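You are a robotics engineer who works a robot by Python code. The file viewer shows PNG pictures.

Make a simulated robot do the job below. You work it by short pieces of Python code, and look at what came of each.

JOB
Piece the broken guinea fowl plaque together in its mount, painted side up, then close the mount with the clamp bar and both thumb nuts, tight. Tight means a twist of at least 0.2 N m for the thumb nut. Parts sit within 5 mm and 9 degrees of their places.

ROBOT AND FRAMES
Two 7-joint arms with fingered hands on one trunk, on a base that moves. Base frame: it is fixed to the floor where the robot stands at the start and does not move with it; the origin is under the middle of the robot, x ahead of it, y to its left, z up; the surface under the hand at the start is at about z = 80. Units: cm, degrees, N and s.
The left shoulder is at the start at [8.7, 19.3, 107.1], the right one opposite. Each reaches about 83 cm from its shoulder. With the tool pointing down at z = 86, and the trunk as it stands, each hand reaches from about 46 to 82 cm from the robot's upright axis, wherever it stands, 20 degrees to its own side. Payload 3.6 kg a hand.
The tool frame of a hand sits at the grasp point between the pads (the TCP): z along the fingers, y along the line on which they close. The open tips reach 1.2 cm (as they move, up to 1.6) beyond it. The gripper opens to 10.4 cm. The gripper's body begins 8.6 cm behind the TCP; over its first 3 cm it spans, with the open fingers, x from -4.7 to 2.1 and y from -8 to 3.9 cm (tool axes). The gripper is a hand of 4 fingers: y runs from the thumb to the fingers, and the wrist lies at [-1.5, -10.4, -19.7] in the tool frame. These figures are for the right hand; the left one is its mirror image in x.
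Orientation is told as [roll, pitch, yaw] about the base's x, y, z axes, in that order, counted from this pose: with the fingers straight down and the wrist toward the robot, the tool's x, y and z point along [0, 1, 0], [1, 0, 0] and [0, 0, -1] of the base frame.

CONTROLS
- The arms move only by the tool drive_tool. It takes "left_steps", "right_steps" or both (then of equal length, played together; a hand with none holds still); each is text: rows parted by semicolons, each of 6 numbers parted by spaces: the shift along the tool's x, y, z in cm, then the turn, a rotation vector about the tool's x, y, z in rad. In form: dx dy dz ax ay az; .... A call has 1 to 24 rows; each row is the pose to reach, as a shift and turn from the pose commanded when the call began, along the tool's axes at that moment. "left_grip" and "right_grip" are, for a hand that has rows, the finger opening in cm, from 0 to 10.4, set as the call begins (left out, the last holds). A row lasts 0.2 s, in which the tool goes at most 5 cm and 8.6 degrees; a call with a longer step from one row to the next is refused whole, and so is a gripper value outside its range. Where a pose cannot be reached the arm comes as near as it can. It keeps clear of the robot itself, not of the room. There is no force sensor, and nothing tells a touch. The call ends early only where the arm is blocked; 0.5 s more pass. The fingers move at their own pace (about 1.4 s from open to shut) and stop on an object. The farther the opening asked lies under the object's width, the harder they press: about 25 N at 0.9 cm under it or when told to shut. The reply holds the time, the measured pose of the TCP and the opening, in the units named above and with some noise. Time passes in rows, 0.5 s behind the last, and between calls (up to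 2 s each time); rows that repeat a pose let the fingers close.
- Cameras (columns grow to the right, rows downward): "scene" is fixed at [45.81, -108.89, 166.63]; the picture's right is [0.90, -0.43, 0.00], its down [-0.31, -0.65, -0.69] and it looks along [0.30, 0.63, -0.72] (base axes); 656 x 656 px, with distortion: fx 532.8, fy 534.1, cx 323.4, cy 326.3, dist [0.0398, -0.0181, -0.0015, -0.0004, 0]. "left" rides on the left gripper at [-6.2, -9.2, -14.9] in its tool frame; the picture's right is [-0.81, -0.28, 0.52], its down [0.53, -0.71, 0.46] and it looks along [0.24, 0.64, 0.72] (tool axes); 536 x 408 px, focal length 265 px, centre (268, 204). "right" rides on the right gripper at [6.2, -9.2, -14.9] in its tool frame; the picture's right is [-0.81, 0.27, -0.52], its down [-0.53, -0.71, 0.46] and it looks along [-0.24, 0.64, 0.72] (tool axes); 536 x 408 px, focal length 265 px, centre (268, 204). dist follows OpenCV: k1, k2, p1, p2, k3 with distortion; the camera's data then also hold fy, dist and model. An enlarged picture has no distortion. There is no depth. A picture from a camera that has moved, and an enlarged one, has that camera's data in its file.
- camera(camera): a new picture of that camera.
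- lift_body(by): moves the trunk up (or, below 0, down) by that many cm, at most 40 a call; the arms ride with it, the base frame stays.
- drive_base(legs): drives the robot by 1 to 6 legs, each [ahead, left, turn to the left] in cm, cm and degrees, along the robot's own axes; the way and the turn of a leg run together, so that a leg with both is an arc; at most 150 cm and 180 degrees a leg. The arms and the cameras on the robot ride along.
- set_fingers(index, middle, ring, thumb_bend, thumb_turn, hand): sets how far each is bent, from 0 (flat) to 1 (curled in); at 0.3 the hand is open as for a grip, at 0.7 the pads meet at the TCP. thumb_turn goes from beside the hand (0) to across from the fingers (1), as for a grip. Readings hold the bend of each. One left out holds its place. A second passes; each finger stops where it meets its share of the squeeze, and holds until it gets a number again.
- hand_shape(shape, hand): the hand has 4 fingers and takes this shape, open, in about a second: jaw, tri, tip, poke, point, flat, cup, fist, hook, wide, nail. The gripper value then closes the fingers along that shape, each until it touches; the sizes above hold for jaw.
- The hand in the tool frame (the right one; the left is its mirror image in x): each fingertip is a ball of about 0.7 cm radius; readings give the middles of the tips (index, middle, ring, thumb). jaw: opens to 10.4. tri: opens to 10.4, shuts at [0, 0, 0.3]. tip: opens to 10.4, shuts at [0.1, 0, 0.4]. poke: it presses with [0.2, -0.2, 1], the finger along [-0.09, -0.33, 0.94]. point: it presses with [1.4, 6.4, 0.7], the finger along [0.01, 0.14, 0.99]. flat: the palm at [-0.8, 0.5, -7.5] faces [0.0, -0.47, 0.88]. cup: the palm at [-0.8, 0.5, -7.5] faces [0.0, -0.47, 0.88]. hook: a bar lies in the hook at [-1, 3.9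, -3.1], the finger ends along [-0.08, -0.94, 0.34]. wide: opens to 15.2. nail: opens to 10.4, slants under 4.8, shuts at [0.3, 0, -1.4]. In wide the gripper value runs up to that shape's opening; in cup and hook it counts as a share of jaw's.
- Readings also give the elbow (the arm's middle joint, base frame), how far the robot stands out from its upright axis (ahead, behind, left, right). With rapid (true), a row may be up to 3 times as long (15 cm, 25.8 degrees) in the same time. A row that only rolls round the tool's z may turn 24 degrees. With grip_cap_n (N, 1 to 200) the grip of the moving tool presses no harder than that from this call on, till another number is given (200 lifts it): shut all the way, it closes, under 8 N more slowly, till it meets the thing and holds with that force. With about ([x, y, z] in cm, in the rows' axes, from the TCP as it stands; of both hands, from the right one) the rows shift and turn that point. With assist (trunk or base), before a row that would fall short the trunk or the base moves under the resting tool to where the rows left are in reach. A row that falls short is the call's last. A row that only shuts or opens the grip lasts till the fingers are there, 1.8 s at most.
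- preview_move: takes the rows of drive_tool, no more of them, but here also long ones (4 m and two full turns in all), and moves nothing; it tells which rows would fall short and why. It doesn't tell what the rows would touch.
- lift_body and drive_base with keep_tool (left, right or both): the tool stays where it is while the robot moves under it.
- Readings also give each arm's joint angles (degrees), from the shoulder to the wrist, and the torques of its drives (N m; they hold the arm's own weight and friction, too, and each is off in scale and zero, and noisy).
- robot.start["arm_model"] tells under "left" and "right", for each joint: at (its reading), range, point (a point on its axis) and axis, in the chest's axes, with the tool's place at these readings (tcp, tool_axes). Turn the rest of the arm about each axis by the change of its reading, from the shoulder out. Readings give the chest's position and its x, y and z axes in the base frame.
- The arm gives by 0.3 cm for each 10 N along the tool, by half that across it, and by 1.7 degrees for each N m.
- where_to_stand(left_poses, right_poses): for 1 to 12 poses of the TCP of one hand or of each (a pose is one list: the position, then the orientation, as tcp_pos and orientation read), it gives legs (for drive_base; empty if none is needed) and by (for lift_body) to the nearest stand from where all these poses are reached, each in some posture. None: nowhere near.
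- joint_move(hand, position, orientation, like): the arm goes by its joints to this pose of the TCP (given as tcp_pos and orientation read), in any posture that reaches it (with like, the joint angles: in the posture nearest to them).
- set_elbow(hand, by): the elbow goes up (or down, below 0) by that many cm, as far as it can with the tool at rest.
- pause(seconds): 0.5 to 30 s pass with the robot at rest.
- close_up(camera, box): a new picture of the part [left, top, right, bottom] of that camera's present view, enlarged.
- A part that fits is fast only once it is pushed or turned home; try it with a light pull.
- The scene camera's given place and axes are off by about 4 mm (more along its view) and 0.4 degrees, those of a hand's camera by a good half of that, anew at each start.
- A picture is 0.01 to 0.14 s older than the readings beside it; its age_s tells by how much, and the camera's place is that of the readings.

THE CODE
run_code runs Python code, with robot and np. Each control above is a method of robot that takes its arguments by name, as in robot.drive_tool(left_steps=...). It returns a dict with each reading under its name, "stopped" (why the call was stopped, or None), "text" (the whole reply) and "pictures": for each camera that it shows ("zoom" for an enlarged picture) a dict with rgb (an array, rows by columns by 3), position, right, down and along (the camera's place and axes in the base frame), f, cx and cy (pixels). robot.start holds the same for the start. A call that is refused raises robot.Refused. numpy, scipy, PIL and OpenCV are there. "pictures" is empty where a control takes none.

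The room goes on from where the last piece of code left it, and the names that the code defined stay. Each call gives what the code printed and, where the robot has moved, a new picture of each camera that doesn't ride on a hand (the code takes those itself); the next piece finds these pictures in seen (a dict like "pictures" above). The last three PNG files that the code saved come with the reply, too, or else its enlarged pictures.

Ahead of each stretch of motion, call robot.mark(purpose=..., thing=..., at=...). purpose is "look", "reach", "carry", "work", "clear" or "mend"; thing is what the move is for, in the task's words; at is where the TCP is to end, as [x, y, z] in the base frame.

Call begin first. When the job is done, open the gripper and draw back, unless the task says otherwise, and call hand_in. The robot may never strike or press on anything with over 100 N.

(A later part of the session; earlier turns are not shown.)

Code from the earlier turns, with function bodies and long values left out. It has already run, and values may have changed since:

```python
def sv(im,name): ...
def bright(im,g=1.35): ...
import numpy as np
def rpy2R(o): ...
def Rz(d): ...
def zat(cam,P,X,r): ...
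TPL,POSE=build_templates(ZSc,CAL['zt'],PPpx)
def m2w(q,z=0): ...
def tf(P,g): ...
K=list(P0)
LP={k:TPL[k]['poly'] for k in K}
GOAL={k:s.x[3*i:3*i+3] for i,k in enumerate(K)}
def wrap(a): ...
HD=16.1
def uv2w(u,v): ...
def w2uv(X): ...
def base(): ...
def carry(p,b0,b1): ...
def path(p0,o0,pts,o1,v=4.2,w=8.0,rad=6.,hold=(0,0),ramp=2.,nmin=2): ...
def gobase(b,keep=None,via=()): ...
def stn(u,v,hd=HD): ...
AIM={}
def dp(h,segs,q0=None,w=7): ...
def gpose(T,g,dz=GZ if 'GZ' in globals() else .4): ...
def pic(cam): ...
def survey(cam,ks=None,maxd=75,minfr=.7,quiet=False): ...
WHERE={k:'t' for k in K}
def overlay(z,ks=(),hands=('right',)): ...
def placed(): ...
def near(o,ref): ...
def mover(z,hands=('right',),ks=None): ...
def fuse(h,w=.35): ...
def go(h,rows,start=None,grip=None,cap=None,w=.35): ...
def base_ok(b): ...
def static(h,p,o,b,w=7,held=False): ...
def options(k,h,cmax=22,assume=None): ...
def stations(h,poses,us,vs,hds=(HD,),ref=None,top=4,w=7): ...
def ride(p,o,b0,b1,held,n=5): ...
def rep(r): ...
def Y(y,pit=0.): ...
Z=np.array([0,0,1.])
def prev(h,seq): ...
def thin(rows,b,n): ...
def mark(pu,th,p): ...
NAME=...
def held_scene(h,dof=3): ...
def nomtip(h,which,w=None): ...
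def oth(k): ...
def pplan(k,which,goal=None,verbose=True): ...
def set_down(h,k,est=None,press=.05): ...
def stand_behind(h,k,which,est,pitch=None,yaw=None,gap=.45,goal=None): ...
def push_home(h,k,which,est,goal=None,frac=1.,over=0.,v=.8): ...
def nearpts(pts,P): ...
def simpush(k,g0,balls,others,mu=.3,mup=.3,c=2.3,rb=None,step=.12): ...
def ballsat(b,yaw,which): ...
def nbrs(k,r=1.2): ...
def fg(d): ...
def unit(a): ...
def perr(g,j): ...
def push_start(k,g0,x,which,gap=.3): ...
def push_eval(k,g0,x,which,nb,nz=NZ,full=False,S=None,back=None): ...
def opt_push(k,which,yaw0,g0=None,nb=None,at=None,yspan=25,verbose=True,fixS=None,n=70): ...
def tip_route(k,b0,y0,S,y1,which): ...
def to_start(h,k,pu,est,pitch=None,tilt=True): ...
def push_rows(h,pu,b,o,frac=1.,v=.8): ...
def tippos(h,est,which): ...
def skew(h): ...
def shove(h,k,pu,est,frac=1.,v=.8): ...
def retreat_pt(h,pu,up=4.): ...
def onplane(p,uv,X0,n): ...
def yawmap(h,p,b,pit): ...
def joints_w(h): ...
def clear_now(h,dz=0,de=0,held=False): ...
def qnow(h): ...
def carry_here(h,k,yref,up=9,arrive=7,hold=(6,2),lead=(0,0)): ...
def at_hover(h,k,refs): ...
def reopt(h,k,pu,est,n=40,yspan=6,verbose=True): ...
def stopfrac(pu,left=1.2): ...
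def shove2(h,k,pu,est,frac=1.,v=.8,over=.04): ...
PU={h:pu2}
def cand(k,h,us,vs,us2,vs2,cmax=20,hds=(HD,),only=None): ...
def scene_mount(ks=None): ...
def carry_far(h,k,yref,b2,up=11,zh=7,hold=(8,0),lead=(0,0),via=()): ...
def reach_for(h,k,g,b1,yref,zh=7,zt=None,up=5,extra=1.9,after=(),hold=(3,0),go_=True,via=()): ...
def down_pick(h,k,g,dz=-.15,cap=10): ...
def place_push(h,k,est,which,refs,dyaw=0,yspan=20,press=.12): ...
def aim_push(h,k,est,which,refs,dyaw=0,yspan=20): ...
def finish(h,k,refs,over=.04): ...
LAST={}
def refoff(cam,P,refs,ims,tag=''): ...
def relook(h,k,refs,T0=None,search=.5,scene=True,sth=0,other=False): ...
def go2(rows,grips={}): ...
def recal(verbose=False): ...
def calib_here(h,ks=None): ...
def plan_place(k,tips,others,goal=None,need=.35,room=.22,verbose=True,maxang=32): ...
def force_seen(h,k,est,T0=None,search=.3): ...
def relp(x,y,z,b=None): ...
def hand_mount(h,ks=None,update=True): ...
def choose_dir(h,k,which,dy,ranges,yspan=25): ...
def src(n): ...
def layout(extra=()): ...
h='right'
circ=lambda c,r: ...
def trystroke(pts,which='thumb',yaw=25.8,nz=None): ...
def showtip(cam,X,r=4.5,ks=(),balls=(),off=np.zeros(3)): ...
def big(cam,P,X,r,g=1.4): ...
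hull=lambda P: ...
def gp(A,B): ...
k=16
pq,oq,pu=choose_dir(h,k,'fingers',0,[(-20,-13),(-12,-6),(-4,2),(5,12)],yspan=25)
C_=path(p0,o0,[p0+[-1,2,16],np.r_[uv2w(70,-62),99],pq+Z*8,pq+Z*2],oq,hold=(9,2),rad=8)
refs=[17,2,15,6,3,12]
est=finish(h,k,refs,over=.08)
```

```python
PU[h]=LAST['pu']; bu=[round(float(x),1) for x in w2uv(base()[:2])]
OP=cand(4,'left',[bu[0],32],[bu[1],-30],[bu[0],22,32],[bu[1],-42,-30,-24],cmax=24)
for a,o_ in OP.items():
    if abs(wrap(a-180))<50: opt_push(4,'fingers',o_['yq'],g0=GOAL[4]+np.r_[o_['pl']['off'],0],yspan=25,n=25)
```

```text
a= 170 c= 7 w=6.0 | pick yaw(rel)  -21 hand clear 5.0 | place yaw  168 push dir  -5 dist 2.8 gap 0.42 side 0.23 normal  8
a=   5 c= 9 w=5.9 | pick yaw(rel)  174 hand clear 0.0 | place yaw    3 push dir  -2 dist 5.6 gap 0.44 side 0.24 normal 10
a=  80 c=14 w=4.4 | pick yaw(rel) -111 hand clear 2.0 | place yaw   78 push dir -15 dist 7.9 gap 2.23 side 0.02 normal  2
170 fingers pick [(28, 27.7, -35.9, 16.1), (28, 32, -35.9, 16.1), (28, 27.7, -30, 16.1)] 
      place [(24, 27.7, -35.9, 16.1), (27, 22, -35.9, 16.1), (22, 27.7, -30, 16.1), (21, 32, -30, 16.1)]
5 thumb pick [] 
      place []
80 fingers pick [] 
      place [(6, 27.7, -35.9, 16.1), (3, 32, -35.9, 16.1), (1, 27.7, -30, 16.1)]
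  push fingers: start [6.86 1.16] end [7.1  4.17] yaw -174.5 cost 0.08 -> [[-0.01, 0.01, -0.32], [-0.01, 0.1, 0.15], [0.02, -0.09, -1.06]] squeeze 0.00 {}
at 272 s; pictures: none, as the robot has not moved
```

```python
k=4; g=OP[170]['g']; pp,yp=gpose(POSE[k],g); yp=-5+wrap(yp+5)
RA=path(*AIM['right'],[retreat_pt('right',PU['right'],9),relp(47,-26,102)],Y(68),hold=(3,0),rad=8)
LA=path(*AIM['left'],[np.r_[pp[:2]+[-3,0],94],pp+Z*7],Y(yp),rad=8,nmin=12)
rr=dp('right',[(RA,None,False)],qnow('right')); rep(rr); rl=dp('left',[(LA,None,False),(path(pp+Z*7,Y(yp),[pp],Y(yp)),None,False)],qnow('left'),w=g['wmax']+1.9); rep(rl); print(len(RA),len(LA))
if rr and rl and min(rr['clear'][0],rl['clear'][0])>1:
    LA=path(*AIM['left'],[np.r_[pp[:2]+[-3,0],94],pp+Z*7],Y(yp),rad=8,nmin=len(RA))
    h='left'; mark('reach',NAME[k],pp); go2({'right':RA,'left':LA},{'left':g['wmax']+1.9}); PU['right']=None
    print(clear_now(h),clear_now(h,-7,-4)); survey(h,[j for j in K if WHERE[j]=='t'],minfr=.55,maxd=45); scene_mount(); hand_mount('right'); sv(overlay(pic(h),[k],(h,)),'b.png'); sv(mover(pic('right'),()),'c.png')
```

```text
cost 11 margin 21 clear 11.0 petal psi [85, 85, 85, 85, 85, 85, 85, 85, 85, 85, 85, 85, 85, 85, 85, 85, 85, 85, 85] end q [116, 78, -81, 113, 104, -62, -18]
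  cost 5 margin 32 clear 4.8 card psi [80, 80, 80, 80, 80, 80, 80, 80, 80, 80, 80, 80, 80, 80, 80, 80] end q [85, 49, -67, 73, 71, -45, 0]
19 12
t=276.4 right [ 88.77 -38.79 102.  ] [ 0.4  0.  67.9] err [-0.15 -0.05  0.  ] [ 0.4  0.  -0.1] open 5.79 q [115  78 -79 113 104 -63 -18] elb [ 66. -69. 117.]
t=276.4 left [89.66 17.79 88.34] [ 0.2  0.1 -5.1] err [ 0.01 -0.05 -0.12] [0.2 0.1 0. ] open 8.11 q [ 89  51 -62  79  70 -54   2] elb [ 50.  21. 108.]
({'petal': 58.3, 'board': 58.1, 'stand': 89.7, 'card': 5.1}, {'petal': 64.9, 'board': 66.5, 'stand': 95.9, 'card': 21.9}) ({'petal': 57.2, 'board': 57.4, 'stand': 89.3, 'card': 5.4}, {'petal': 63.6, 'board': 64.5, 'stand': 95.7, 'card': 19.2})
left 4(-0.00,0.13,dz-0.02,0.1|0.95)
  in the mount (scene): 
  in the mount (right camera, offset [-0.09  0.18  0.  ]): 2 [-0.03, -0.01, 0.9]; 3 [-0.17, 0.11, 0.43]; 6 [0.01, 0.08, 1.03]; 7 [-0.05, 0.11, -0.2]; 10 [-0.1, 0.12, -2.0]; 11 [-0.03, 0.03, 0.58]; 12 [-0.09, -0.04, 1.12]; 14 [-0.02, 0.11, 0.07]; 17 [-0.06, 0.09, 0.64]
at 276 s; pictures: scene, b.png, c.png
```

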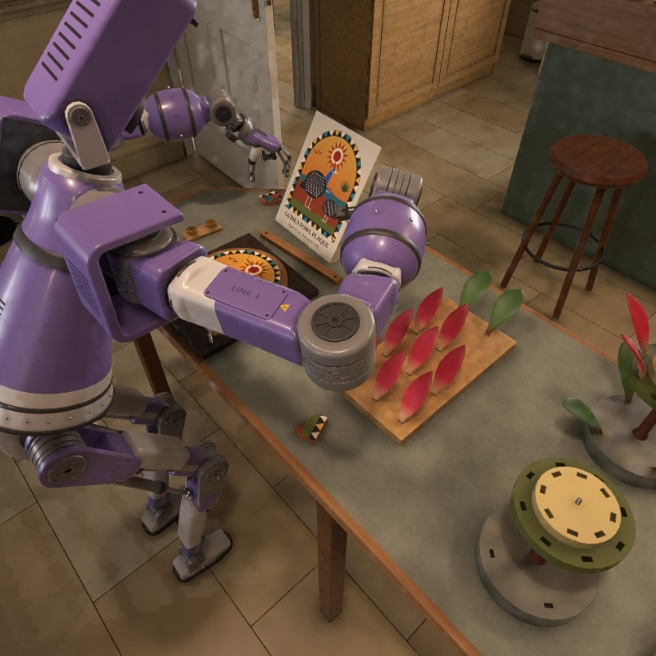

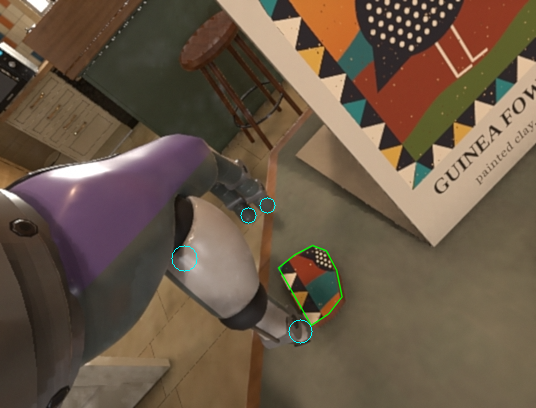

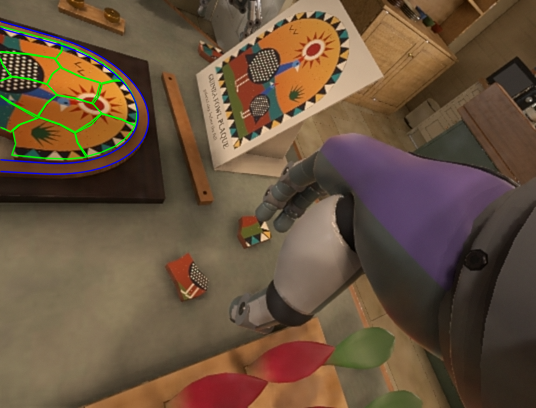

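```python
BARV=[]; Pr=pic('right')
for X in ([82.3,2.5,81.4],[91,-21,81.4]): BARV.append(zat('right',Pr,X,2.5))
sv(bright(np.hstack([z['rgb'] for z in BARV]),1.3),'b.png')
recal(); down_pick(h,k,g,dz=-.2,cap=12); fuse(h,.4)
pq,oq,pu=choose_dir(h,k,'fingers',0,[(-12,-7),(-6,-4),(-3,0)],yspan=20); oq=near(oq,-176); print(pq,oq)
```

```text
t=277.7 left [89.62 18.05 83.55] [ 0.2  0.1 -5.2] err [-0.02  0.2   0.09] [ 0.2  0.1 -0.1] open 8.11 q [ 84  49 -62  75  69 -49   0] elb [ 51.  20. 107.]
  shard seen off by [-0.02 -0.09  0.03] 0.1 3.6 0.83
t=279.0 left [89.55 17.63 81.25] [ 0.2  0.1 -5.2] err [-0.09  0.    0.04] [ 0.3  0.2 -0.2] open 8.11 q [ 82  48 -62  73  68 -46  -1] elb [ 51.  20. 105.]
  open: pos [ 0.19  0.26 -0.35] tilt [ 0.2 -0.1] yaw 100.2 wanted [-0.    0.18] 5.5 0.59
t=280.5 left [89.55 17.63 81.23] [ 0.2  0.1 -5.2] err [-0.09  0.    0.02] [ 0.3  0.2 -0.2] open 5.47 q [ 82  48 -62  73  68 -46  -1] elb [ 51.  19. 105.]
[[-0.87, 3.28, 0.39], [0.97, 3.33, 0.42], [2.54, -0.66, -5.84], [0.03, -3.69, 0.32]]
  held: pos [ 0.19  0.04 -0.38] tilt [ 0.2 -0.1] yaw 100.7 5.3 0.54 width 5.99
set-down: dir -8 dist 2.60 gap 0.43 side 0.18 normal 5
  push fingers: start [6.63 1.38] end [7.   4.22] yaw -176.2 cost 0.07 -> [[-0.0, 0.0, -0.13], [0.0, 0.09, 0.31], [0.02, -0.09, -0.74]] squeeze 0.00 {}
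set-down: dir -5 dist 2.60 gap 0.41 side 0.23 normal 8
  push fingers: start [6.9  1.33] end [7.15 4.18] yaw -176.2 cost 0.07 -> [[-0.01, 0.0, 0.04], [-0.01, 0.09, 0.5], [0.01, -0.09, -0.47]] squeeze 0.00 {}
set-down: dir -2 dist 3.95 gap 0.35 side 0.23 normal 10
  push fingers: start [ 8.7  -0.65] end [8.89 3.57] yaw -196.2 cost 0.10 -> [[-0.01, 0.01, 0.22], [-0.04, 0.04, 1.03], [0.03, -0.02, -0.6]] squeeze 0.00 {}
chosen (-6, -4)
[ 62.10827468 -23.28721319  83.25637374] [   0.            0.         -176.20284434]
at 280 s; pictures: scene, b.png, a.png
```

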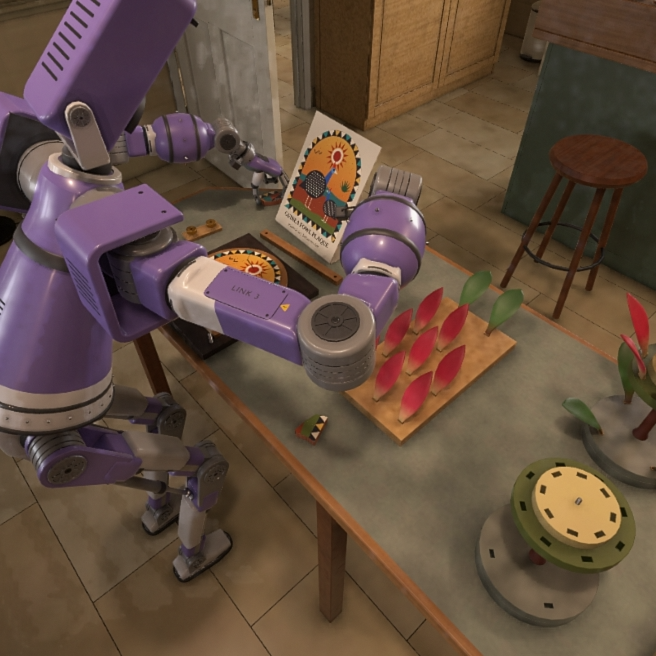

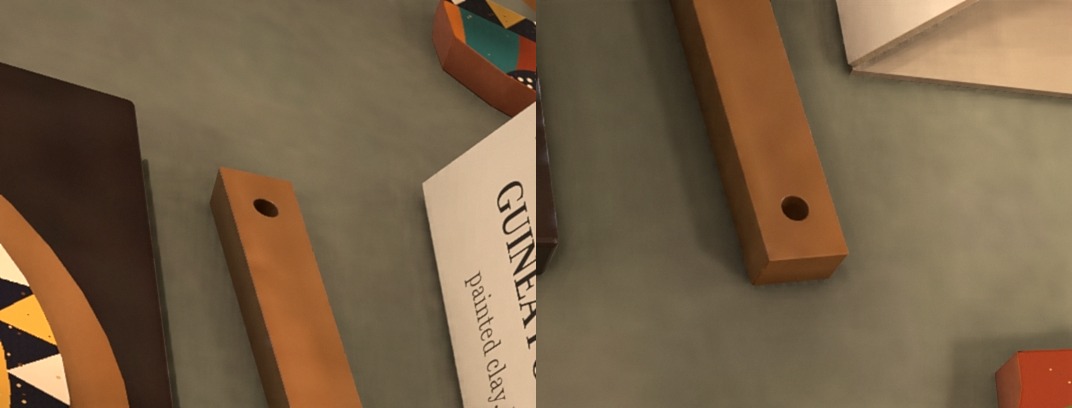

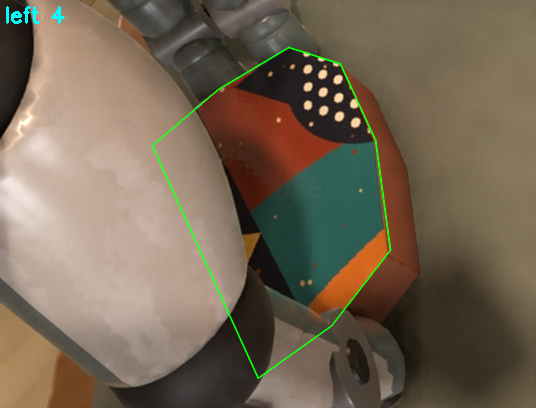

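```python
p0,o0=AIM[h]; C_=path(p0,o0,[p0+[-3,0,8],np.r_[uv2w(66,-20),92],pq+Z*7,pq+Z*2],oq,hold=(4,2),rad=8); r=dp(h,[(C_,None,True)],qnow(h)); rep(r); print(len(C_))
if prev(h,thin(C_,base(),20)+[(pq,oq,base())]) and r['clear'][0]>1:
    mark('carry',NAME[k],pq); go(h,C_); refs=[10,15,17,3,16]; est=at_hover(h,k,refs)
```

```text
cost 11 margin 29 clear 4.0 card psi [80, 85, 85, 85, 85, 85, 85, 85, 85, 85, 85, 85, 85, 85, 85, 85, 85, 85, 85, 85, 85, 90, 90, 90, 90] end q [106, 9, -102, 106, 112, -83, -97]
25
  preview: ok
t=286.4 left [ 62.19 -23.4   85.25] [ 2.000e-01 -1.000e-01 -1.761e+02] err [ 0.08 -0.11 -0.01] [ 0.2 -0.1  0.1] open 5.29 q [ 93  10 -90 106 103 -96 -94] elb [ 65.   4. 105.]
  held: pos [ 0.13 -0.09 -0.16] tilt [ 0.2 -0.1] yaw 98.8 4.6 0.54 open 5.29
   ref 10 [-0.12 -0.05  0.09] 3.5 0.5
   ref 15 [-0.12 -0.05  0.03] 2.0 0.95
   ref 17 [-0.12 -0.05  0.04] 2.5 0.95
   ref 3 [-0.12 -0.06  0.05] 1.3 0.59
   ref 16 [-0.16 -0.05  0.03] 1.5 0.98
  true-aim [-0.07 -0.13  0.04]
at 286 s; pictures: scene, a.png, b.png
```

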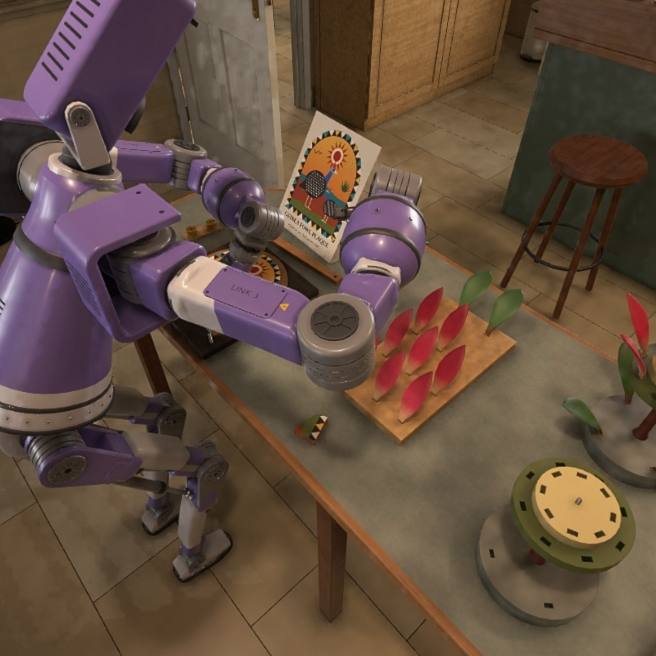

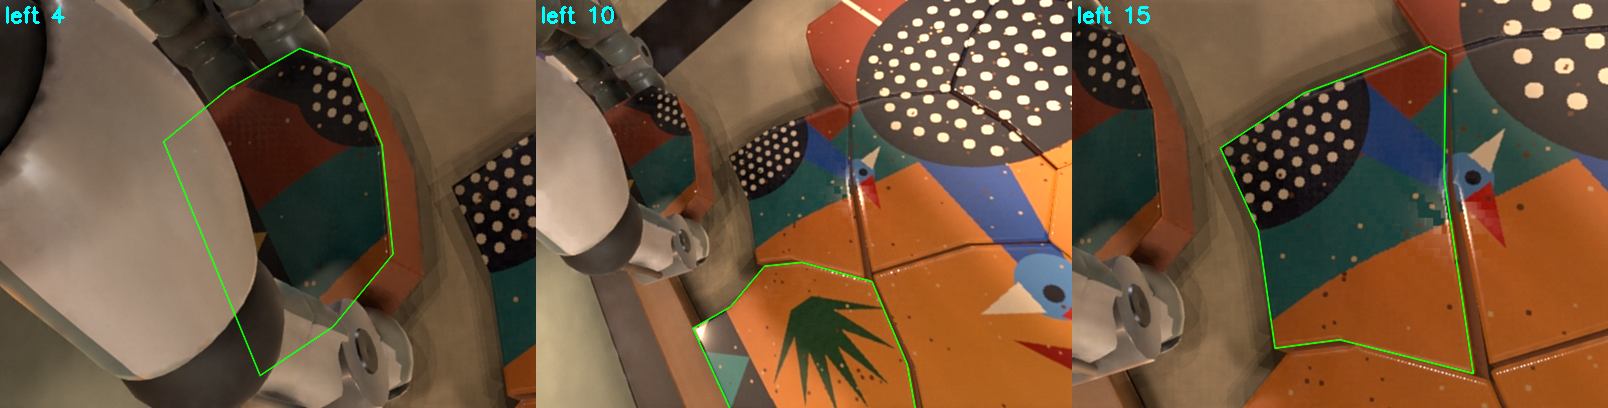

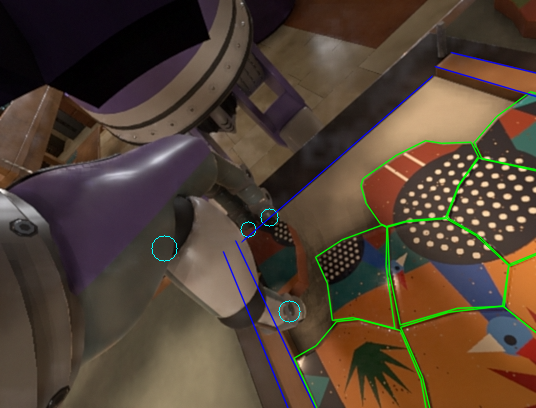

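```python
est,pu,fr=place_push(h,k,est,'fingers',refs,dyaw=0,yspan=20)
```

```text
set-down: dir -5 dist 2.60 gap 0.41 side 0.23 normal 8
t=287.4 left [ 62.03 -23.09  83.31] [  -0.2    0.  -174.5] err [-0.03  0.14 -0.  ] [-0.1 -0.1 -0.1] open 5.29 q [ 91  10 -91 105 100 -95 -94] elb [ 64.   4. 103.]
t=288.9 left [ 62.05 -23.08  83.33] [  -0.2    0.  -174.6] err [-0.01  0.15  0.02] [-0.1 -0.1 -0.2] open 7.1 q [ 91  10 -91 105 100 -95 -94] elb [ 64.   4. 103.]
[[-0.93, 4.14, 0.31], [0.82, 4.1, 0.38], [2.51, -0.75, -5.55], [-0.07, -4.34, 0.29]]
   ref 15 [-0.12 -0.04 -0.02] -0.3 1.8 0.97
   ref 17 [-0.11 -0.06 -0.02] -0.1 2.4 0.95
   ref 3 [-0.14 -0.07  0.01] -0.3 1.3 0.49
   ref 16 [-0.13 -0.05 -0.02] -0.3 1.4 0.99
   hand  [-0.2  -2.5  -0.48] dz -0.06 4.6 0.58 
  shard 4 off goal [-0.19 -2.61 -0.69] hand true-aim [-0.12  0.1   0.  ]
  push fingers: start [7.02 1.22] end [7.24 4.08] yaw -171.6 cost 0.09 -> [[-0.03, -0.01, 0.09], [-0.03, 0.08, 0.55], [-0.02, -0.1, -0.21]] squeeze 0.00 {15: [-0.01, 0.1, -0.99]}
t=290.0 left [ 62.09 -22.87  84.61] [ 1.000e-01  1.460e+01 -1.714e+02] err [-0.08 -0.05 -0.01] [ 0.  -0.2 -0. ] open 7.02 q [ 95  12 -93 118  89 -90 -81] elb [ 65.   6. 106.]
   ref 10 [-0.2   0.04 -0.  ] -0.1 2.2 0.67
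   ref 15 [-0.19  0.03 -0.  ] -0.2 1.5 0.97
   ref 17 [-0.19  0.02 -0.  ] 0.0 2.1 0.94
   ref 3 [-0.2   0.02  0.  ] -0.0 1.3 0.69
   ref 16 [-0.22  0.01 -0.  ] -0.2 2.1 0.9
   hand  [-0.14 -2.4  -0.4 ] dz -0.03 7.2 0.44 
  shard 4 off goal [-0.21 -2.58 -0.49] hand true-aim [-0.28 -0.02 -0.01]
  tip along -0.17 across -0.11 height 1.00
t=291.3 left [ 63.94 -22.43  84.58] [  -0.3   14.8 -172.3] err [-0.03  0.05 -0.04] [-0.3  0.   0. ] open 7.06 q [ 96  12 -92 115  90 -91 -85] elb [ 65.   5. 106.]
  expected [-0.16 -1.2   0.44]
   ref 10 [-0.21 -0.05 -0.02] -0.0 3.0 0.75
   ref 15 [-0.18 -0.05 -0.01] -0.2 2.9 0.89
   ref 17 [-0.19 -0.07 -0.01] -0.0 2.6 0.94
   ref 3 [-0.2  -0.07 -0.01] -0.1 1.6 0.97
   ref 16 [-0.21 -0.07  0.  ] -0.2 2.5 0.85
   hand  [-0.13 -0.87 -0.68] dz -0.14 6.7 0.48 
  shard 4 off goal [-0.14 -1.05 -0.77] hand true-aim [-0.22 -0.01 -0.05]
  go on: tip gap 0.08, end shifted by [ 0.09 -0.02], cost 0.08 -> 0.05, pred [-0.03 -0.01  0.35]
at 291 s; pictures: scene, a.png
```

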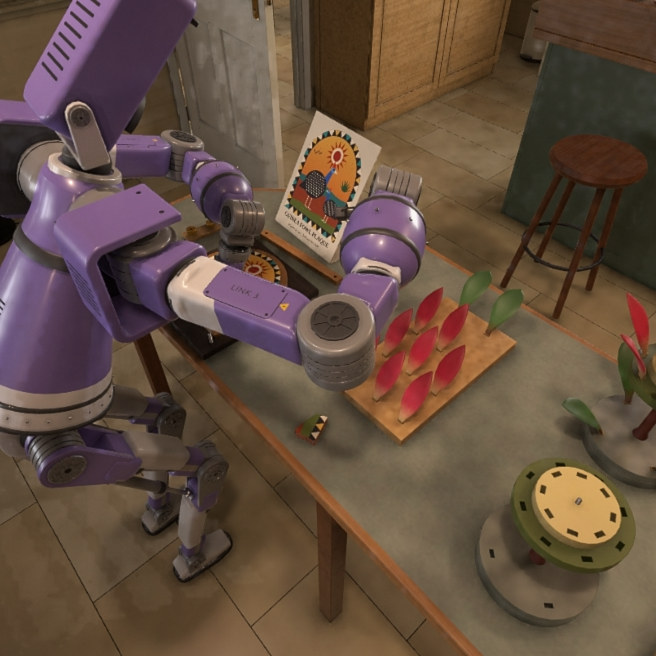

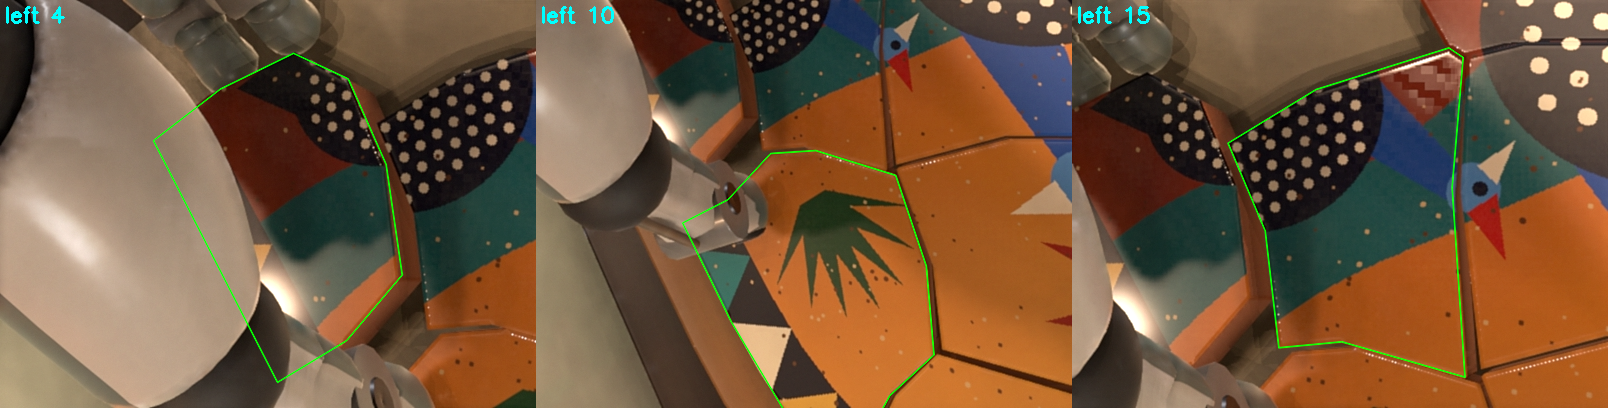

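```python
est=finish(h,k,refs,over=.1); PU[h]=LAST['pu']
```

```text
t=292.4 left [ 65.21 -22.33  84.68] [  -0.3   14.8 -172.3] err [0.01 0.04 0.  ] [-0.3  0.   0. ] open 7.07 q [ 96  12 -92 113  91 -92 -87] elb [ 65.   5. 106.]
  expected [-0.03 -0.01  0.41]
   ref 10 [-0.2  -0.05  0.02] -0.2 2.8 0.72
   ref 15 [-0.18 -0.05  0.02] -0.3 2.7 0.9
   ref 17 [-0.18 -0.05  0.02] -0.0 2.7 0.94
   ref 3 [-0.19 -0.06  0.03] -0.1 1.5 0.97
   ref 16 [-0.21 -0.05  0.03] -0.2 2.5 0.86
   hand  [0.03 0.28 1.03] dz -0.17 6.1 0.52 
  shard 4 off goal [0.01 0.11 0.89] hand true-aim [-0.17 -0.01  0.03]
at 292 s; pictures: scene, a.png
```

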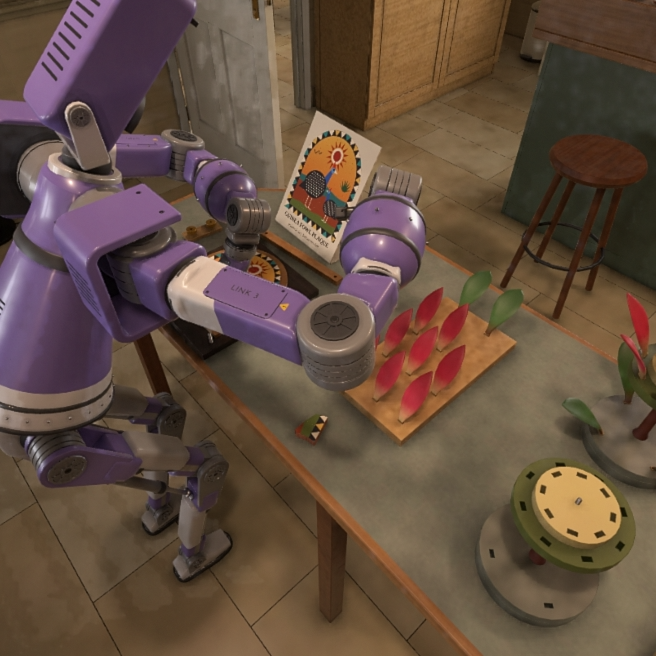

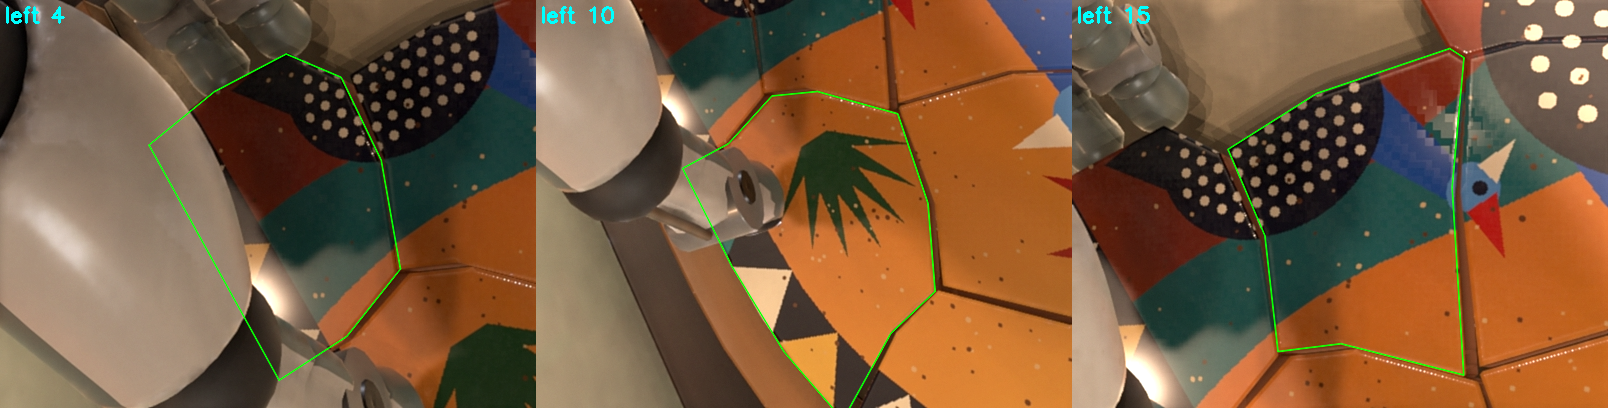

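```python
OP=cand(8,'right',[bu[0],22,16],[bu[1],-42],[bu[0],22,16,12,8],[bu[1],-42,-48],cmax=30)
print(tf(LP[8],GOAL[8]).round(2))
for off in ([0,-2.6],[.25,-2.6],[-.2,-2.6]):
    for which,y in (('thumb',0),('fingers',180+14),('fingers',150)):
        print(off,which,y); opt_push(8,which,y,g0=GOAL[8]+np.r_[off,0],yspan=30,n=25)
```

```text
a= 165 c=13 w=3.5 | pick yaw(rel) -156 hand clear 7.3 | place yaw  163 push dir   2 dist 2.9 gap 1.05 side 0.35 normal 31
a=-115 c=15 w=5.5 | pick yaw(rel)  -76 hand clear 4.5 | place yaw -117 push dir   2 dist 3.8 gap 1.51 side 0.35 normal 31
a= -80 c=27 w=6.1 | pick yaw(rel)  -41 hand clear 5.4 | place yaw  -82 push dir   2 dist 2.9 gap 1.05 side 0.35 normal 31
a= -20 c=11 w=3.5 | pick yaw(rel)   19 hand clear 5.9 | place yaw  -22 push dir   2 dist 3.5 gap 1.34 side 0.35 normal 31
a=  70 c= 9 w=5.7 | pick yaw(rel)  109 hand clear 3.9 | place yaw   68 push dir   2 dist 4.4 gap 1.94 side 0.35 normal 31
165 fingers pick [(7, 27.7, -42, 16.1), (6, 27.7, -35.9, 16.1)] 
      place [(22, 22, -35.9, 16.1), (23, 27.7, -42, 16.1), (28, 22, -42, 16.1), (28, 16, -35.9, 16.1)]
-115 fingers pick [(20, 16, -42, 16.1), (19, 16, -35.9, 16.1), (18, 22, -42, 16.1)] 
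      place [(17, 22, -35.9, 16.1), (17, 16, -35.9, 16.1), (14, 27.7, -35.9, 16.1), (13, 12, -35.9, 16.1)]
-80 thumb pick [(26, 22, -35.9, 16.1), (25, 22, -42, 16.1), (28, 16, -35.9, 16.1)] 
      place []
-20 thumb pick [(22, 27.7, -35.9, 16.1), (28, 22, -35.9, 16.1), (28, 22, -42, 16.1)] 
      place [(8, 8, -35.9, 16.1), (5, 8, -42, 16.1), (3, 12, -35.9, 16.1), (3, 8, -48, 16.1)]
70 thumb pick [(28, 27.7, -35.9, 16.1), (28, 22, -35.9, 16.1), (28, 27.7, -42, 16.1)] 
      place [(22, 8, -35.9, 16.1), (24, 12, -48, 16.1), (25, 8, -42, 16.1), (28, 8, -48, 16.1)]
[[3.6  6.71]
 [1.15 7.48]
 [0.83 5.77]
 [0.13 4.42]
 [2.74 3.54]
 [4.81 2.4 ]
 [6.03 3.97]
 [6.4  5.11]
 [5.78 6.43]]
[0, -2.6] thumb 0
  push thumb: start [ 3.9  -0.87] end [2.96 2.46] yaw 0.0 cost 0.47 -> [[0.21, -0.24, 7.04], [0.3, -0.2, 6.8], [0.12, -0.26, 5.09]] squeeze 0.00 {}
[0, -2.6] fingers 194
  push fingers: start [ 3.48 -0.76] end [3.12 2.36] yaw 171.0 cost 0.34 -> [[0.12, -0.16, 3.55], [0.19, -0.13, 5.24], [0.02, -0.18, 1.94]] squeeze 0.00 {}
[0, -2.6] fingers 150
  push fingers: start [ 3.37 -0.69] end [3.31 2.25] yaw 170.3 cost 0.38 -> [[0.11, -0.2, 3.94], [0.2, -0.18, 5.55], [0.01, -0.22, 2.33]] squeeze 0.00 {}
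[0.25, -2.6] thumb 0
  push thumb: start [ 4.77 -1.2 ] end [3.3  2.41] yaw 0.0 cost 0.62 -> [[0.27, -0.19, 8.61], [0.34, -0.15, 8.78], [0.2, -0.24, 8.59]] squeeze 0.00 {4: [0.08, 0.2, 1.09]}
[0.25, -2.6] fingers 194
  push fingers: start [ 4.92 -0.88] end [4.57 2.08] yaw 190.1 cost 0.36 -> [[-0.15, -0.01, 3.36], [-0.13, -0.01, 4.41], [-0.17, -0.03, 2.52]] squeeze 0.00 {16: [-0.14, 0.13, 2.81], 17: [-0.05, 0.11, 0.78]}
[0.25, -2.6] fingers 150
  push fingers: start [ 5.64 -1.66] end [3.77 2.26] yaw 165.0 cost 0.45 -> [[0.22, 0.02, 5.23], [0.29, 0.03, 5.05], [0.16, -0.01, 5.12]] squeeze 0.00 {4: [0.08, 0.19, 1.03], 15: [0.02, 0.11, -1.0]}
[-0.2, -2.6] thumb 0
  push thumb: start [ 3.21 -0.61] end [2.87 2.55] yaw 0.0 cost 0.33 -> [[0.13, -0.13, 5.17], [0.24, -0.12, 5.47], [0.03, -0.15, 2.68]] squeeze 0.00 {}
[-0.2, -2.6] fingers 194
  push fingers: start [ 3.11 -0.63] end [2.97 2.5 ] yaw 169.1 cost 0.22 -> [[0.01, -0.01, 1.77], [0.09, 0.01, 3.49], [-0.06, -0.04, 0.07]] squeeze 0.00 {}
[-0.2, -2.6] fingers 150
  push fingers: start [ 3.   -0.53] end [3.21 2.36] yaw 167.8 cost 0.23 -> [[0.02, -0.07, 1.98], [0.09, -0.05, 3.69], [-0.01, -0.11, 0.07]] squeeze 0.00 {}
at 292 s; pictures: none, as the robot has not moved
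```

```python
B=[stn(28,-36),stn(32,-40),stn(30,-46),stn(34,-46),stn(28,-50),stn(22,-42),stn(22,-50),stn(14,-46)]
def table(k,h,assume,B,cmax=32):
    import io,contextlib
    with contextlib.redirect_stdout(io.StringIO()): op=options(k,h,cmax,assume=assume)
    print('shard',k,h,w2uv(POSE[k][1][:2]).round()); out={}
    for o in op:
        a=wrap(o['g']['a']-90); out[a]=o
        if o['hc']<0: continue
        print(' a=%4d c=%2.0f w=%.1f pick %4.0f place %4.0f dir %3.0f d %.1f gap %.2f n %2.0f'%(a,o['g']['c'],o['g']['w'],wrap(o['yp']-HD),wrap(o['yq']-HD),o['pl']['a'],o['pl']['d'],o['pl']['gap'],o['pl']['na']),' '.join('%3d/%-3d'%(max(-9,static(h,o['pp'],Y(o['yp']),b)),max(-9,static(h,o['pq'],Y(o['yq']),b))) for b in B))
    return out
print([w2uv(b[:2]).round().tolist() for b in B])
T8=table(8,'right',placed(),B); T9=table(9,'right',placed()+[8],B); T13=table(13,'right',[j for j in K if j!=13],B)
B2=[stn(28,-36),stn(28,-28),stn(22,-30),stn(14,-30),stn(14,-22),stn(8,-26),stn(20,-18)]; print([w2uv(b[:2]).round().tolist() for b in B2])
T5=table(5,'left',placed()+[8,9],B2); T1=table(1,'left',placed()+[8,9,5],B2)
```

```text
[[28.0, -36.0], [32.0, -40.0], [30.0, -46.0], [34.0, -46.0], [28.0, -50.0], [22.0, -42.0], [22.0, -50.0], [14.0, -46.0]]
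shard 8 right [ 76. -58.]
 a= 165 c=13 w=3.5 pick -156 place  163 dir   2 d 3.1 gap 1.12 n 31   7/22   15/22   15/28   19/27   12/21   -4/28   -9/21   -9/25 
 a=-115 c=15 w=5.5 pick  -76 place -117 dir   2 d 4.0 gap 1.61 n 31  16/15    9/10    9/2     2/1    10/-2   19/9    17/-1   23/4  
 a= -80 c=27 w=6.1 pick  -41 place  -82 dir   2 d 3.1 gap 1.12 n 31  24/7    17/1    21/-3   16/-6   23/-7   26/4    25/-5   28/-6 
 a= -20 c=11 w=3.5 pick   19 place  -22 dir   2 d 3.7 gap 1.42 n 31  27/-4   17/-4   21/-4   13/-9   26/-6   28/6    28/1    28/11 
 a=  70 c= 9 w=5.7 pick  109 place   68 dir   2 d 4.6 gap 2.06 n 31  28/-7   28/-6   28/4    28/1    28/12   28/6    28/18   -9/24 
shard 9 right [ 89. -53.]
 a=  95 c=17 w=5.4 pick -164 place   93 dir  -8 d 3.8 gap 0.69 n  7  -9/-8   -9/-9   -9/0    -9/-3   -9/7    -9/5    -9/14   -9/22 
 a=-110 c=20 w=5.4 pick   -9 place -112 dir  -8 d 4.1 gap 0.73 n  7  28/17   28/12   28/5    28/3    28/0    28/11   28/2    -9/8  
 a= -85 c= 5 w=5.5 pick   16 place  -87 dir -10 d 4.6 gap 1.00 n 10  28/10   22/4    20/-1    4/-3   19/-4   28/6    28/-1   -9/5  
 a=  -5 c= 7 w=4.8 pick   96 place   -7 dir  -8 d 3.5 gap 0.65 n  7  16/-5   28/-4   28/-3   28/-9   17/-3   -9/5    -9/3    -9/14 
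 a=  50 c=29 w=5.9 pick  151 place   48 dir  -8 d 4.4 gap 0.77 n  7  -9/-9   -9/-9   -9/-2   -9/-3   -9/4    -9/-3   -9/7    -9/10 
 a=  75 c=18 w=5.2 pick  176 place   73 dir  -8 d 3.5 gap 0.65 n  7  -9/-9   -9/-9   -9/-2   -9/-4   -9/5    -9/0    -9/11   -9/17 
shard 13 right [ 49. -74.]
 a=  90 c=12 w=5.4 pick -156 place   89 dir   2 d 3.8 gap 0.62 n  3  11/-4    3/-3    5/6    -1/4     8/15   18/9    18/21   18/27 
 a= 170 c=11 w=3.6 pick  -76 place  169 dir   2 d 3.2 gap 0.46 n  3  -6/21   -9/21   -9/22   -9/21   -9/16   -2/28   -3/16    7/22 
 a= -95 c=16 w=5.4 pick   19 place  -96 dir   2 d 3.1 gap 0.42 n  3  10/9     2/1    -5/-4   -6/-7   -9/-9    4/5    -4/-7    8/1  
 a= -15 c=15 w=3.6 pick   99 place  -16 dir   2 d 3.5 gap 0.54 n  3  28/-4   17/-9   10/-8    6/-9    7/-8   26/2    16/-3   28/7  
[[28.0, -36.0], [28.0, -28.0], [22.0, -30.0], [14.0, -30.0], [14.0, -22.0], [8.0, -26.0], [20.0, -18.0]]
shard 5 left [ 50. -11.]
 a= 105 c=22 w=5.6 pick   91 place  104 dir  12 d 5.3 gap 1.34 n 13  -4/6     1/16    5/19   -3/14    1/12    0/4    14/6  
 a=-180 c= 7 w=6.9 pick  166 place  179 dir   8 d 2.8 gap 0.55 n  8  10/11   11/19   20/28   24/26   25/26   22/25   26/28 
 a=-100 c=12 w=4.8 pick -114 place -101 dir  10 d 5.3 gap 1.11 n 10  12/-6    5/-5   17/3    28/18   28/22   28/28   18/15 
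 a=   0 c= 8 w=6.9 pick  -14 place   -1 dir   8 d 2.9 gap 0.57 n  8  -8/-9   -9/-9   -8/-7    1/2     1/11   11/15   -4/9  
 a=  80 c=14 w=4.8 pick   66 place   79 dir  20 d 6.1 gap 2.26 n 20  -9/0    -5/7    -4/12    4/4     0/3     9/-7    4/2  
shard 1 left [51.  5.]
 a= 170 c=10 w=4.4 pick   25 place  169 dir   8 d 3.1 gap 1.08 n  7   2/13   -8/24   -1/28    8/26    3/24   15/22   -6/19 
 a=-155 c=30 w=5.6 pick   60 place -156 dir  20 d 4.0 gap 2.22 n 20  -3/8    -9/15   -1/24   10/28    7/28   18/28    0/28 
 a= -95 c= 8 w=5.5 pick  120 place  -96 dir  58 d 3.1 gap 1.03 n 20   0/-4    1/0    -2/8     0/23    0/28    0/28   15/25 
 a= -10 c=10 w=4.5 pick -155 place  -11 dir   8 d 3.1 gap 1.08 n  7  20/-9   21/-5   25/-4   24/3    26/14   23/17   26/12 
 a=  75 c= 7 w=5.4 pick  -70 place   74 dir  58 d 3.1 gap 1.03 n 20  28/9    16/4    27/8    28/-3   27/-6   28/0    13/0
at 292 s; pictures: none, as the robot has not moved
```

```python
def camview(h,p,o,X):
    R=rpy2R(o); s=-1 if h=='left' else 1
    c=p+R@np.array([6.2*s,-9.2,-14.9]); rt=R@np.array([-.81,.275*s,-.52*s]); dn=R@np.array([-.53*s,-.71,.46]); al=R@np.array([-.24*s,.64,.72]); D=np.atleast_2d(X)-c
    return np.c_[268+265*(D@rt)/(D@al),204+265*(D@dn)/(D@al)].round().astype(int).tolist()
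Xs=np.array([m2w([3.4,4],1.45),m2w([8,-2],1.45),m2w([-8,0],1.45)])
for x,y,z,yw in ((44,27,104,-52),(44,27,102,-70),(42,29,102,-75),(40,30,100,-70),(44,30,102,-85)):
    for b in (stn(31,-44),stn(10,-46)):
        p=np.r_[b[:2]+Rz(b[2])[:2,:2]@[x,y],z]; print((x,y,z,yw),w2uv(b[:2]).round(),camview('left',p,Y(yw+HD),Xs),round(static('left',p,Y(yw+HD),b)))
o_=T8[165]; print(stations('right',[(o_['pp'],Y(o_['yp'])),(o_['pq'],Y(o_['yq'])),(o_['pq']+Z,Y(o_['yq'],22)),(T9[-5]['pp'],Y(T9[-5]['yp']))],[30,32,34,36],[-40,-42,-44,-46,-48],ref=base(),top=6))
```

```text
(44, 27, 104, -52) [ 31. -44.] [[618, 178], [717, 134], [724, 309]] 27
(44, 27, 104, -52) [ 10. -46.] [[386, 196], [439, 167], [407, 282]] 27
(44, 27, 102, -70) [ 31. -44.] [[524, 126], [575, 78], [642, 202]] 28
(44, 27, 102, -70) [ 10. -46.] [[347, 191], [385, 154], [390, 263]] 28
(42, 29, 102, -75) [ 31. -44.] [[472, 117], [511, 74], [570, 175]] 28
(42, 29, 102, -75) [ 10. -46.] [[323, 187], [355, 151], [365, 249]] 28
(40, 30, 100, -70) [ 31. -44.] [[473, 110], [521, 65], [566, 176]] 28
(40, 30, 100, -70) [ 10. -46.] [[314, 175], [350, 140], [348, 240]] 28
(44, 30, 102, -85) [ 31. -44.] [[440, 103], [465, 62], [536, 138]] 28
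(44, 30, 102, -85) [ 10. -46.] [[314, 185], [339, 148], [366, 235]] 28
[(19, 34, -44, 16.1), (18, 32, -46, 16.1), (17, 32, -44, 16.1), (17, 32, -42, 16.1), (17, 34, -46, 16.1), (16, 30, -46, 16.1)]
at 292 s; pictures: none, as the robot has not moved
```

```python
k=8; g=T8[165]['g']; pp,yp=gpose(POSE[k],g); yp=220+wrap(yp-220); b0=base(); b1=stn(32,-45)
hov=carry(pp+Z*8,b1,b0); oh=Y(yp+b0[2]-b1[2])
RA=path(*AIM['right'],[np.r_[hov[:2]+[1,-3],97],hov],oh,rad=8,hold=(0,0))
LA=path(*AIM['left'],[retreat_pt('left',PU['left'],9),relp(40,30,101)],Y(HD-75),hold=(3,0),rad=8,nmin=len(RA)-3)
rr=dp('right',[(RA,b0,False)]+ride(hov,oh,b0,b1,False)+[(path(pp+Z*8,Y(yp),[pp],Y(yp)),b1,False)],qnow('right'),w=g['wmax']+1.9); rep(rr); rl=dp('left',[(LA,None,False)],qnow('left')); rep(rl); print(len(RA),len(LA),base_ok(b1))
ok=prev('right',thin(RA,b0,10)+[(pp,Y(yp),b1)])
if ok and rr and rl and min(rr['clear'][0],rl['clear'][0])>1:
    h='right'; mark('reach',NAME[k],pp); go2({'right':RA,'left':LA},{'right':g['wmax']+1.9}); PU['left']=None; gobase(b1)
    print(clear_now(h),clear_now(h,-8,-4)); survey(h,[j for j in K if WHERE[j]=='t'],minfr=.55,maxd=45); scene_mount(); hand_mount('left'); sv(overlay(pic(h),[k],(h,)),'b.png'); sv(mover(pic('left'),()),'c.png')
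```

```text
cost 23 margin 19 clear 7.3 board psi [85, 85, 85, 85, 85, 95, 100, 110, 115, 120, 120, 120, 120, 120, 115, 115] end q [117, 19, -121, 79, 115, -91, -151]
  cost 13 margin 18 clear 16.2 table psi [80, 85, 85, 85, 85, 85, 85, 85, 85, 85, 85, 85, 85, 85, 85, 85, 85, 85, 85] end q [97, 87, -62, 113, 120, -73, -52]
22 19 True
  preview: ok
t=297.2 right [ 82.76 -27.27  89.37] [ 2.000e-01 -2.000e-01  2.205e+02] err [-0.02  0.06 -0.09] [ 0.2 -0.2  0.2] open 5.78 q [ 116   25 -103   85  111 -107 -144] elb [ 80. -46. 116.]
t=297.2 left [ 66.62  13.08 100.91] [ -0.1   0.  -58.9] err [-0.04 -0.05 -0.09] [-0.1  0.   0. ] open 7.04 q [ 97  87 -63 112 120 -73 -52] elb [ 34.  24. 117.]
t=299.0 base [ 43.39 -34.63  16.  ] uv [ 32.1 -45.3] aim [ 43.2 -34.4  16.1]
({'petal': 9.0, 'board': 10.0, 'stand': 39.6, 'card': 12.3}, {'petal': 14.8, 'board': 23.5, 'stand': 26.1, 'card': 19.1}) ({'petal': 8.0, 'board': 7.4, 'stand': 39.6, 'card': 9.6}, {'petal': 9.2, 'board': 17.6, 'stand': 26.1, 'card': 16.8})
right 8(-0.17,-0.03,dz0.10,0.1|0.85)
  in the mount (scene): 
  in the mount (left camera, offset [-0.06 -0.07  0.  ]): 2 [-0.05, -0.04, 0.9]; 3 [-0.16, 0.11, 0.43]; 4 [0.04, 0.13, 0.65]; 6 [-0.03, 0.04, 1.03]; 7 [-0.04, 0.14, -0.24]; 10 [-0.06, 0.15, -1.75]; 11 [-0.08, 0.02, 0.59]; 12 [-0.11, -0.04, 1.1]; 14 [-0.05, 0.13, 0.13]; 15 [0.03, 0.07, -1.55]; 16 [0.04, 0.07, 0.92]; 17 [-0.06, 0.07, 0.62]
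at 299 s; pictures: scene, b.png, c.png
```

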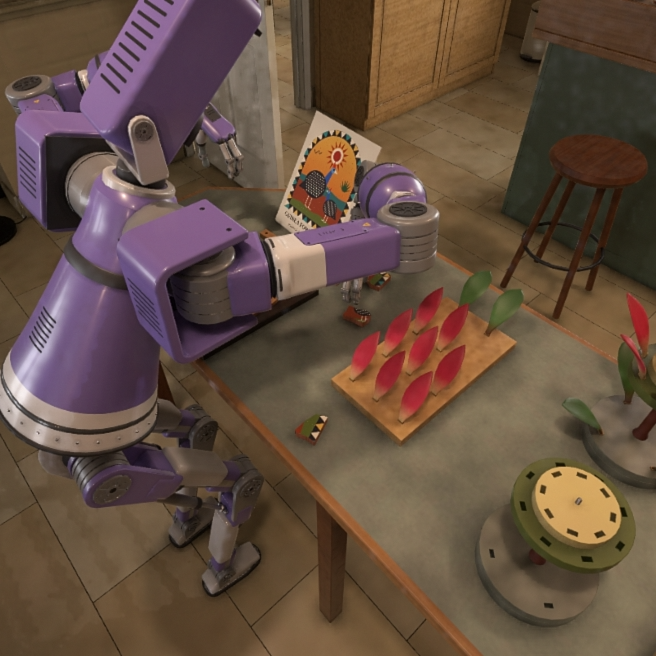

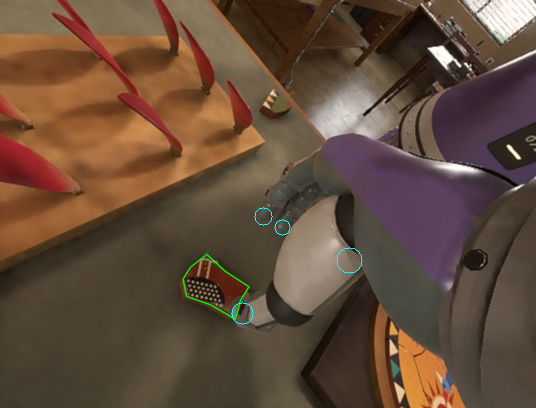

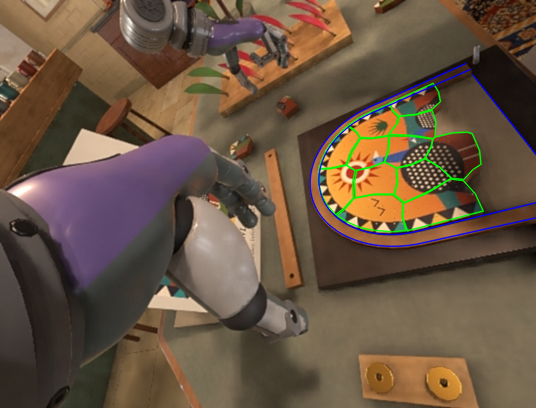

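```python
Pl=pic('left'); NUTV=[]; STUDV=[]
for X in ([82.3,2.5,81.4],[91,-21,81.4]): BARV.append(zat('left',Pl,X,2.5))
for X in ([64.5,11.6,82.5],[70.1,12.3,82.5]): NUTV.append(zat('left',Pl,X,2.0))
STUDV.append(zat('left',Pl,m2w([12.5,-1.2],1.4),2.5))
sv(bright(np.vstack([np.hstack([z['rgb'] for z in BARV[2:]+STUDV]),np.hstack([z['rgb'] for z in NUTV+STUDV])]),1.3),'b.png')
recal(); down_pick(h,k,g,dz=-.2,cap=12); fuse(h,.4)
pq,oq,pu=choose_dir(h,k,'fingers',0,[(-13,-9),(-8,-6),(-5,-3),(15,22)],yspan=25); oq=near(oq,180); print(pq,oq)
```

```text
t=300.3 right [ 89.09 -34.66  83.37] [ 1.000e-01 -2.000e-01  2.204e+02] err [-0.35  0.24 -0.09] [ 0.1 -0.2  0. ] open 5.78 q [ 109   23 -105   80  106 -102 -147] elb [ 86. -52. 113.]
  shard seen off by [0.12 0.1  0.1 ] -0.1 2.2 0.8
t=301.3 right [ 89.56 -34.62  81.06] [-1.000e-01  2.000e-01  2.203e+02] err [-0.23  0.33 -0.3 ] [-0.   0.1 -0. ] open 5.78 q [ 108   22 -107   77  105 -100 -149] elb [ 86. -52. 112.]
  open: pos [ 0.17  0.24 -0.5 ] tilt [-0.1 -0.2] yaw 105.0 wanted [-0.   -0.04] 2.8 0.68
t=302.8 right [ 89.56 -34.62  81.06] [-1.000e-01  2.000e-01  2.203e+02] err [-0.23  0.33 -0.3 ] [-0.   0.1 -0. ] open 2.85 q [ 108   22 -107   77  105 -100 -149] elb [ 86. -52. 112.]
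[[0.91, 2.02, 0.42], [-0.91, 1.69, 0.47], [-2.45, -0.65, -5.74], [0.0, -2.45, 0.33]]
  held: pos [ 0.19 -0.31 -0.56] tilt [-0.1 -0.2] yaw 108.1 2.7 0.59 width 3.48
set-down: dir -10 dist 2.60 gap 0.38 side 0.09 normal 19
  push fingers: start [ 2.51 -0.38] end [3.02 2.48] yaw 167.6 cost 0.16 -> [[0.01, -0.02, 0.89], [0.05, 0.02, 2.79], [0.02, -0.08, -1.23]] squeeze 0.00 {}
set-down: dir -8 dist 2.45 gap 0.44 side 0.14 normal 21
  push fingers: start [ 2.69 -0.27] end [3.   2.49] yaw 167.9 cost 0.17 -> [[-0.01, -0.0, 1.12], [0.06, 0.03, 2.88], [-0.04, -0.05, -0.79]] squeeze 0.00 {}
set-down: dir -5 dist 2.45 gap 0.54 side 0.19 normal 24
  push fingers: start [ 3.   -0.39] end [3.11 2.39] yaw 167.5 cost 0.20 -> [[-0.0, -0.06, 1.38], [0.08, -0.04, 3.06], [-0.08, -0.08, -0.34]] squeeze 0.00 {}
set-down: dir 15 dist 2.60 gap 1.34 side 0.45 normal 44
  push fingers: start [ 5.37 -0.81] end [4.63 2.04] yaw 189.3 cost 0.13 -> [[-0.01, -0.03, 1.28], [0.0, -0.02, 2.63], [-0.04, -0.04, 0.62]] squeeze 0.00 {}
chosen (15, 22)
[ 58.35048808 -19.94855867  83.07985767] [  0.           0.         176.45860533]
at 303 s; pictures: scene, b.png, a.png
```

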